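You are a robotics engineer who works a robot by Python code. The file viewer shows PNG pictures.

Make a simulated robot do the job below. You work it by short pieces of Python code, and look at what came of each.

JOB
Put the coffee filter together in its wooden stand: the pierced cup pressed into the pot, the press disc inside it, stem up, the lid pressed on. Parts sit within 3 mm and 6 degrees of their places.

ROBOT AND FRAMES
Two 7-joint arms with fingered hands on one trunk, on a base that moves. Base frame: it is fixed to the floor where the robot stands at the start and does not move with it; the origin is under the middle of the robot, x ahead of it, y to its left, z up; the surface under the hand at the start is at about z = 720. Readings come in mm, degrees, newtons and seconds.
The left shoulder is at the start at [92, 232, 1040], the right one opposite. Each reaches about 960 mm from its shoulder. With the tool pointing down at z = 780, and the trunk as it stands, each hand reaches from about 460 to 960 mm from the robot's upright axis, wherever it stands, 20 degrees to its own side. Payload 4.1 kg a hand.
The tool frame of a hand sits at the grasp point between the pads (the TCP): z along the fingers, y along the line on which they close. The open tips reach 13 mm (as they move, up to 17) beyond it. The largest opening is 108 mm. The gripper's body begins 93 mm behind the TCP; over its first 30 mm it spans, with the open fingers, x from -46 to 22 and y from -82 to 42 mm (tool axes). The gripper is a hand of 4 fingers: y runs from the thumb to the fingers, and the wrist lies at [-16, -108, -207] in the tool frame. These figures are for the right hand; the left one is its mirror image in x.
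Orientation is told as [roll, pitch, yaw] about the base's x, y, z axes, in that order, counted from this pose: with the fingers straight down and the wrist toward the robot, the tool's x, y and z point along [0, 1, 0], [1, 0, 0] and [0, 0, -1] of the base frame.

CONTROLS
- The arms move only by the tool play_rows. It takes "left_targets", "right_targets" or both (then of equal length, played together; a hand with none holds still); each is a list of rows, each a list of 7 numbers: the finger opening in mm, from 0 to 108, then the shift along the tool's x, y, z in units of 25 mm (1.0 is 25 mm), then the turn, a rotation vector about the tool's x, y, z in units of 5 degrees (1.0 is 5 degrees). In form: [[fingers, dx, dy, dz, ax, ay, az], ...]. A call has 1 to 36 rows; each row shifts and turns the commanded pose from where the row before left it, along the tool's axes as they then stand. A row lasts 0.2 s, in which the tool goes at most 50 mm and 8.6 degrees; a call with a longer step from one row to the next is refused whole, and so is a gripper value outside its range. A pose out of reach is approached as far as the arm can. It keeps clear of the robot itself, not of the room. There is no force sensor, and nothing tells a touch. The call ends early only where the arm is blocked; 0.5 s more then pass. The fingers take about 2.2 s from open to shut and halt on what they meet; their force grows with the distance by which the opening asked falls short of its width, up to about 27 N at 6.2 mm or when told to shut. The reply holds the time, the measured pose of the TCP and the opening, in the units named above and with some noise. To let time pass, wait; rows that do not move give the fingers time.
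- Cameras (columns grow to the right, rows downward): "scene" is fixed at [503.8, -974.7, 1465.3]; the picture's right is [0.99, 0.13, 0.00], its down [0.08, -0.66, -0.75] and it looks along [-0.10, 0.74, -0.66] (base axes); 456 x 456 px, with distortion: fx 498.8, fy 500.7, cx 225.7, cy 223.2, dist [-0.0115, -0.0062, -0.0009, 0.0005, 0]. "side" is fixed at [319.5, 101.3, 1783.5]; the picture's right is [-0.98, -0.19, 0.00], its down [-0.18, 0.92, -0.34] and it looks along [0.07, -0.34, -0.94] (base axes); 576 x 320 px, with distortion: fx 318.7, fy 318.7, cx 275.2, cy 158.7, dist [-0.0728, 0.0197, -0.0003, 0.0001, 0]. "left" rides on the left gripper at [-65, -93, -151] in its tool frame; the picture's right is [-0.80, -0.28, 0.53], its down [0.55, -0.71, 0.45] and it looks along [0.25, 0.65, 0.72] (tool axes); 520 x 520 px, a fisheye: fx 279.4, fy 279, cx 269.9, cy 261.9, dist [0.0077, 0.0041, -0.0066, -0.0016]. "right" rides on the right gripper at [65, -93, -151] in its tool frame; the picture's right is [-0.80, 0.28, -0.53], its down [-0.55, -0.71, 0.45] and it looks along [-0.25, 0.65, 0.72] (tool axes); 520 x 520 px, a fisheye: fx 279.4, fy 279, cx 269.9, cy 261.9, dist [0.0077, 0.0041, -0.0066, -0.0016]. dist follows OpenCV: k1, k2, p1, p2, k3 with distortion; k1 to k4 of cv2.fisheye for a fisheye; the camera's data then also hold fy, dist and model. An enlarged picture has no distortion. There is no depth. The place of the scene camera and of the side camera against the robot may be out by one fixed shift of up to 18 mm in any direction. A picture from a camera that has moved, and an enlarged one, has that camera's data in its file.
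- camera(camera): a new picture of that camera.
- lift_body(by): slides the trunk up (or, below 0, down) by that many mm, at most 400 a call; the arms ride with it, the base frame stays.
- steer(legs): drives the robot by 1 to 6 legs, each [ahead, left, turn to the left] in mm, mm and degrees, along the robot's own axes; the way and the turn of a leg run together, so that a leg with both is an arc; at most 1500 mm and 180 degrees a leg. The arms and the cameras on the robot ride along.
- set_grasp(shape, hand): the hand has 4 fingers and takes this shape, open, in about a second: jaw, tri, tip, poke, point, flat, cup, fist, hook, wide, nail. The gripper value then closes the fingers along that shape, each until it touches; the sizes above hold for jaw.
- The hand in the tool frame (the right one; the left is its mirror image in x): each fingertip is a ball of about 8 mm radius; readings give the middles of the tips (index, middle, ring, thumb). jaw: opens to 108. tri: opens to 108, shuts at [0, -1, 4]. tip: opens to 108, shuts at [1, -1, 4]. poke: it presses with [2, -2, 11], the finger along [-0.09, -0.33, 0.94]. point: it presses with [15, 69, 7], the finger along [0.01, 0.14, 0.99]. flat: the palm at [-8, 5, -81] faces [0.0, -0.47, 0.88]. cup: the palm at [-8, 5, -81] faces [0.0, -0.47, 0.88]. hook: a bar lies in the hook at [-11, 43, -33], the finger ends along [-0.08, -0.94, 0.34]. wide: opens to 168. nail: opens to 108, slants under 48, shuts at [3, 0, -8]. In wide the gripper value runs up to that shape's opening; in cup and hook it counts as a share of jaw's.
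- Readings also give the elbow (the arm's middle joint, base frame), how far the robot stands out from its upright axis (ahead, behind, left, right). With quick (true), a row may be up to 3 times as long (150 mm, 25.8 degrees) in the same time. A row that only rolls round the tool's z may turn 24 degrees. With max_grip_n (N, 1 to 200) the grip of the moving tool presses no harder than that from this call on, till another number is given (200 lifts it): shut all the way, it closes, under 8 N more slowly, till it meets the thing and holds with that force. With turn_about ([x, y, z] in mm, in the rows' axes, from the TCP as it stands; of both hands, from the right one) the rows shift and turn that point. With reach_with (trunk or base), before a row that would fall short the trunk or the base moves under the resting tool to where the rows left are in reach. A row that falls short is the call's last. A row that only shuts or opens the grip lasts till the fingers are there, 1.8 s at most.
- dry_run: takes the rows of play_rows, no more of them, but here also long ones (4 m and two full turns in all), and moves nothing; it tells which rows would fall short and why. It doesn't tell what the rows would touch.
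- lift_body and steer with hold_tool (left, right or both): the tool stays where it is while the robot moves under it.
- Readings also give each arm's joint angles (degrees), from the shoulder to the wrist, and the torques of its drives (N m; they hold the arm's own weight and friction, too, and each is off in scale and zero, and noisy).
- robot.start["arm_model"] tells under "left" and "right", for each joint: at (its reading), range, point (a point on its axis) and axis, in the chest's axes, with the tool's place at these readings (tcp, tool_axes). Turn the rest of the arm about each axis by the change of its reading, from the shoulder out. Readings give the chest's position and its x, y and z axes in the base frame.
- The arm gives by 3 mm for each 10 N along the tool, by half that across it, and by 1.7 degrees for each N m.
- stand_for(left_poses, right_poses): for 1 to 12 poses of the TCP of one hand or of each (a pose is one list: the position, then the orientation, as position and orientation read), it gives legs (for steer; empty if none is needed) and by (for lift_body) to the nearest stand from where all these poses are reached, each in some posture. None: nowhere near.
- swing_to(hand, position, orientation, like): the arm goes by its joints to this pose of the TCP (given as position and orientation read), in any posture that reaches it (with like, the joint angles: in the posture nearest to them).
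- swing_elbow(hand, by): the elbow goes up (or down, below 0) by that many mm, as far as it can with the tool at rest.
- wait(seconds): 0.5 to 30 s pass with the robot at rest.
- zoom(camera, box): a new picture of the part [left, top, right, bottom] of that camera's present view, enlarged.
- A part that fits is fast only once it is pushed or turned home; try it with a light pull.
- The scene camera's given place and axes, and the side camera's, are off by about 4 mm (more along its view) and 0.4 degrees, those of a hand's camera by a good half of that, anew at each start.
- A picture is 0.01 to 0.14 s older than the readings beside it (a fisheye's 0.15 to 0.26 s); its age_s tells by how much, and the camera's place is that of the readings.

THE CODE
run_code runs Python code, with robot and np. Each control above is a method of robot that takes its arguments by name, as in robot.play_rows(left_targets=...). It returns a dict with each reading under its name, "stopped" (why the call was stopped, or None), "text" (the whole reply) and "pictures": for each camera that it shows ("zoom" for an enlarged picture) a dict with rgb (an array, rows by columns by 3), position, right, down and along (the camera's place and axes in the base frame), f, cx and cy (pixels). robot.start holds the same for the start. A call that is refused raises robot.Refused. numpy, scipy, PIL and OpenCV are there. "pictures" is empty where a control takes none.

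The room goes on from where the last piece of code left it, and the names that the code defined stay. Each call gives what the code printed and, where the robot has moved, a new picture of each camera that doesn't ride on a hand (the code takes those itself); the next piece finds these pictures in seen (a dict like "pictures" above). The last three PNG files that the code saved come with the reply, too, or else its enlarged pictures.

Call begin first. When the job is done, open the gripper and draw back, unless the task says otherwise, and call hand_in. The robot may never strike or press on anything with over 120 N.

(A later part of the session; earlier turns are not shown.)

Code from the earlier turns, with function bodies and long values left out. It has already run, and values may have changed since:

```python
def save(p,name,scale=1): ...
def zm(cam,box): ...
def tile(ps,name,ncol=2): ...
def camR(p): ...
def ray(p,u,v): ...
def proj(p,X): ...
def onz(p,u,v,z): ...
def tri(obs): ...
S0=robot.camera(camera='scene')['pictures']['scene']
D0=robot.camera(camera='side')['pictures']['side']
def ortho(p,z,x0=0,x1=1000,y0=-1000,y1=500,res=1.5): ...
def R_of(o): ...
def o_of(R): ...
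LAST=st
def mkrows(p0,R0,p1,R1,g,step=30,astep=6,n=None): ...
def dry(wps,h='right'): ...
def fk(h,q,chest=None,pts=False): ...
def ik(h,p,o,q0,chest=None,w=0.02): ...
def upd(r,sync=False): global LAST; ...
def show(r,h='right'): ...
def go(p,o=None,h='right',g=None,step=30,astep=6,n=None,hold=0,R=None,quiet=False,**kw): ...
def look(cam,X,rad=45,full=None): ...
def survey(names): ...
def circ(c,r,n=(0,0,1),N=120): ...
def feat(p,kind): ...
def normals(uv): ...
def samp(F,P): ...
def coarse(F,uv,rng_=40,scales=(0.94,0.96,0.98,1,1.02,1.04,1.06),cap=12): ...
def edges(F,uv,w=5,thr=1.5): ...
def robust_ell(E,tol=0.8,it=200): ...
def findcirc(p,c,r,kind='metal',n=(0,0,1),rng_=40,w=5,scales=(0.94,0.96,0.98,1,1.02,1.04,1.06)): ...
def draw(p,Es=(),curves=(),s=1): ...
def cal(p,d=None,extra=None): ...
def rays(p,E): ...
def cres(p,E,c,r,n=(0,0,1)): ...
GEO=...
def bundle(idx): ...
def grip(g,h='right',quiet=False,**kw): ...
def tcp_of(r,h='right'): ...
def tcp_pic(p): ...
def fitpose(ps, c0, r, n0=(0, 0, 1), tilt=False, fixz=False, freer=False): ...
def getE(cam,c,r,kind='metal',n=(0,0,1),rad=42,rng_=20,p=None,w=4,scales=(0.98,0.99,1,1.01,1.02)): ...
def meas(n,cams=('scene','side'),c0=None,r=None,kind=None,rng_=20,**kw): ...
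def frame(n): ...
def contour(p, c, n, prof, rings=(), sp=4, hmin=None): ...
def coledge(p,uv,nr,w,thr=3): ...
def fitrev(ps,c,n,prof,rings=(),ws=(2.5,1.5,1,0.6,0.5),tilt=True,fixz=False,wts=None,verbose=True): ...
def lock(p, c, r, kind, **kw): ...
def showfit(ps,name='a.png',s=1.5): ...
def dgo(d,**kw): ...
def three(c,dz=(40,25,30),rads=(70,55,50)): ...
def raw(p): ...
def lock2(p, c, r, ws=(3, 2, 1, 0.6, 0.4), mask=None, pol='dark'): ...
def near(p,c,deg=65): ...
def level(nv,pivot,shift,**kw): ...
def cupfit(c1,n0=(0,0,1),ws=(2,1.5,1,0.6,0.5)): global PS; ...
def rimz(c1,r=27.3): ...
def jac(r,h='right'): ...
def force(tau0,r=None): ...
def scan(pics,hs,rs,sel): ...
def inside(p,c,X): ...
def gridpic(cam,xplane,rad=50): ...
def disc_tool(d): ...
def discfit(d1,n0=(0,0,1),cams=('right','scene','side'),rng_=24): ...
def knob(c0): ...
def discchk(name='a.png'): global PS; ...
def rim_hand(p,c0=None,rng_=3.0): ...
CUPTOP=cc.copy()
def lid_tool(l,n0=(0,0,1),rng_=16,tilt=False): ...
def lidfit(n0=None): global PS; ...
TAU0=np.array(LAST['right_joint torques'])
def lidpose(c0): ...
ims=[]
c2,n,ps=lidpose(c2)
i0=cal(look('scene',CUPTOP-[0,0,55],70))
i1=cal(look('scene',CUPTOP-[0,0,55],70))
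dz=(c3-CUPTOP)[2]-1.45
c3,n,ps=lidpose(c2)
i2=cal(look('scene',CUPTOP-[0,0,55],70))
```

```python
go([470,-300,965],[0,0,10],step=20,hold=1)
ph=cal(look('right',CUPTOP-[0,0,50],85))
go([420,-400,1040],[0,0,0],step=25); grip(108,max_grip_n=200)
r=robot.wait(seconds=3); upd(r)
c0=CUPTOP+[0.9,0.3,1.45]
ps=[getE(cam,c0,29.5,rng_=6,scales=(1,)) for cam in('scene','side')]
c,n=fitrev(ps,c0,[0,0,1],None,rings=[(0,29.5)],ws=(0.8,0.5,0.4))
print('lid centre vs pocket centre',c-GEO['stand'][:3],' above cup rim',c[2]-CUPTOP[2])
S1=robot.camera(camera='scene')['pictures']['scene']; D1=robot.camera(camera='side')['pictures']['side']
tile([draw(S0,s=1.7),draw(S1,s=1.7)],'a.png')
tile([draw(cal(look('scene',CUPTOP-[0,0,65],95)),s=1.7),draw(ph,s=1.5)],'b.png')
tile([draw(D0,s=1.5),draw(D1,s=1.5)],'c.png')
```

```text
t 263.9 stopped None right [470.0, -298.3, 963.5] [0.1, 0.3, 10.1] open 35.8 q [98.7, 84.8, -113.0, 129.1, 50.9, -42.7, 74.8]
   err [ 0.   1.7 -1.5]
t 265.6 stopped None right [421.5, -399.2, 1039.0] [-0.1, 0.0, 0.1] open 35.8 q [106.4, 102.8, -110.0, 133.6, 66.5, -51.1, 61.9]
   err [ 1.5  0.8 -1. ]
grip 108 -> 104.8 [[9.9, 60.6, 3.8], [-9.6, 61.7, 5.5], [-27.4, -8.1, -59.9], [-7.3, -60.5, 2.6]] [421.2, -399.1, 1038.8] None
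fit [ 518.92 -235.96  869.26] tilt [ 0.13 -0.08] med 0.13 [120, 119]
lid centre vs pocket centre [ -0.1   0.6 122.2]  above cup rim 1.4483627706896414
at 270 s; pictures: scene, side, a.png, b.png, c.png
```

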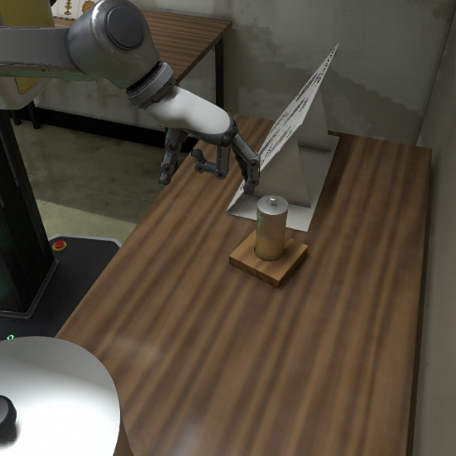

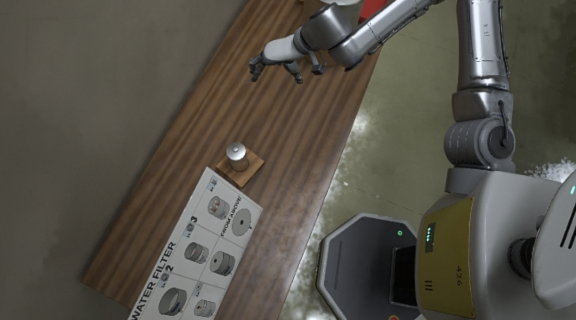

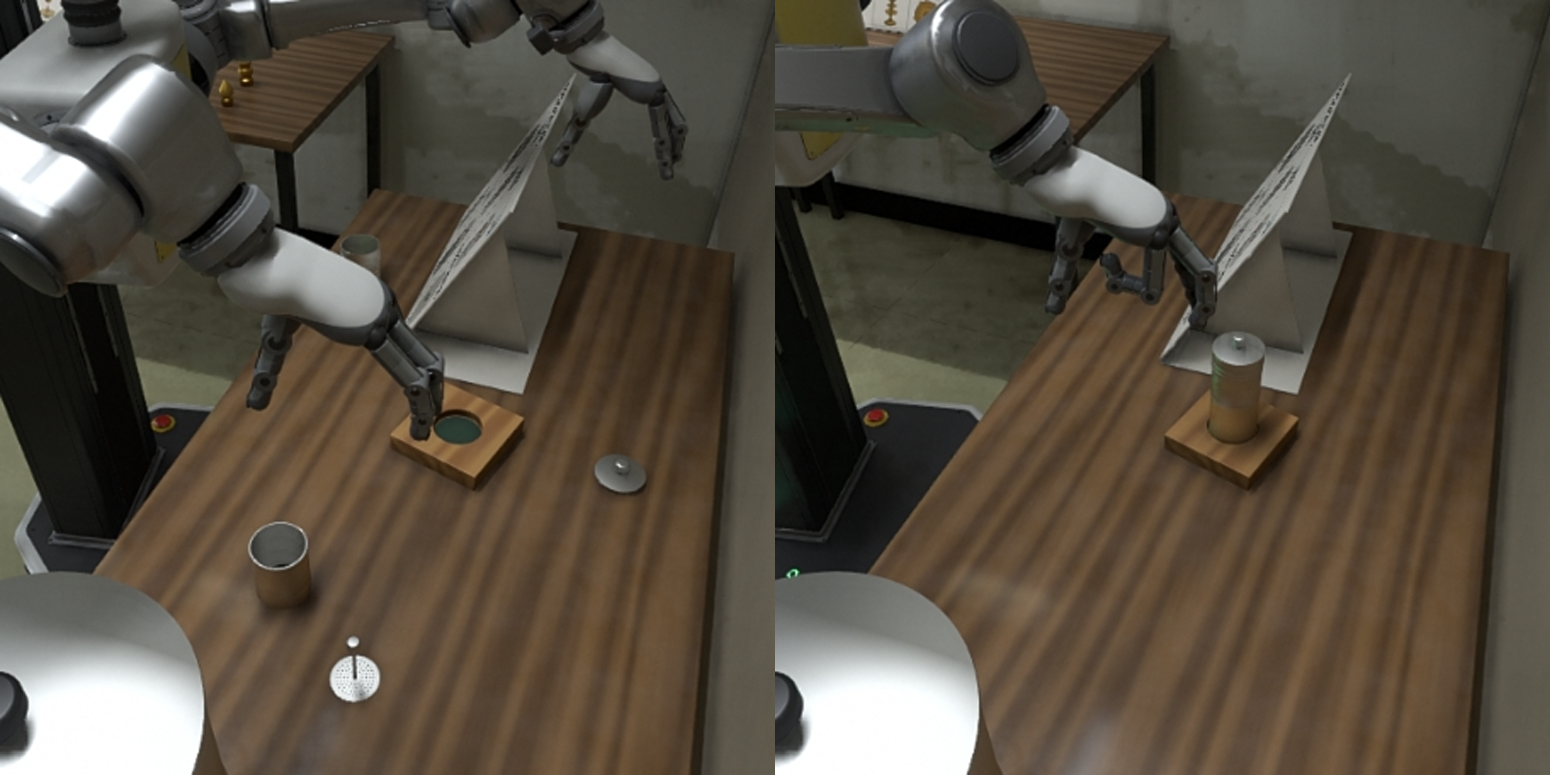

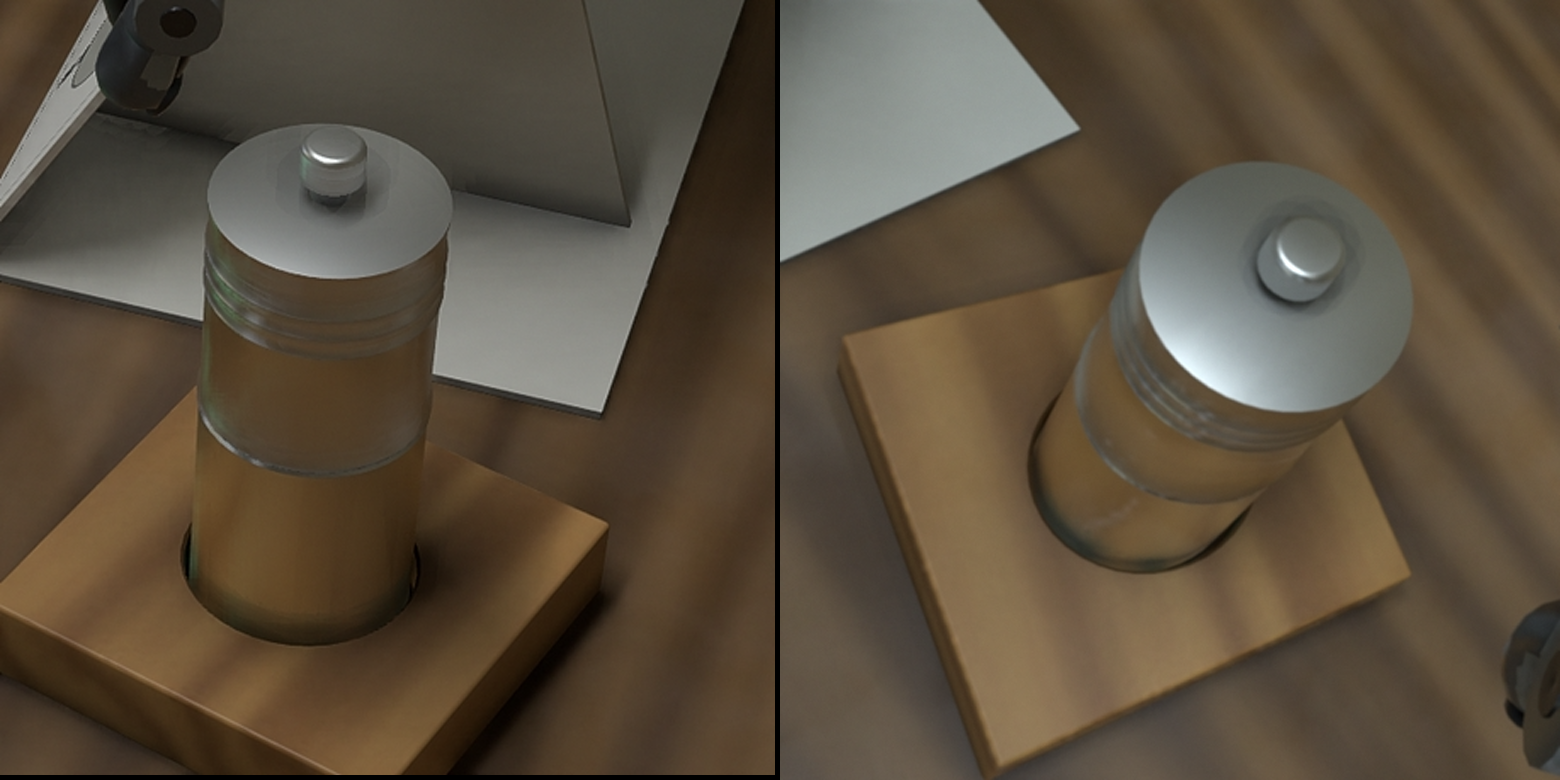

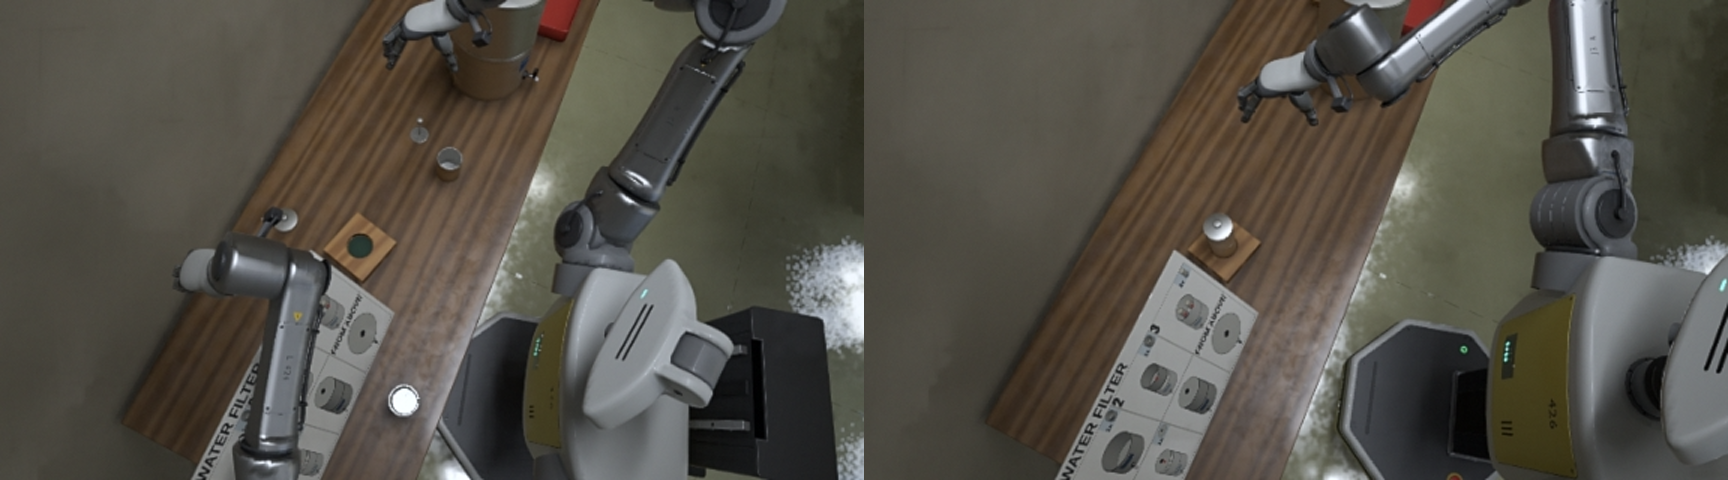

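Request:
hand_in()

```text
Handed in.
```

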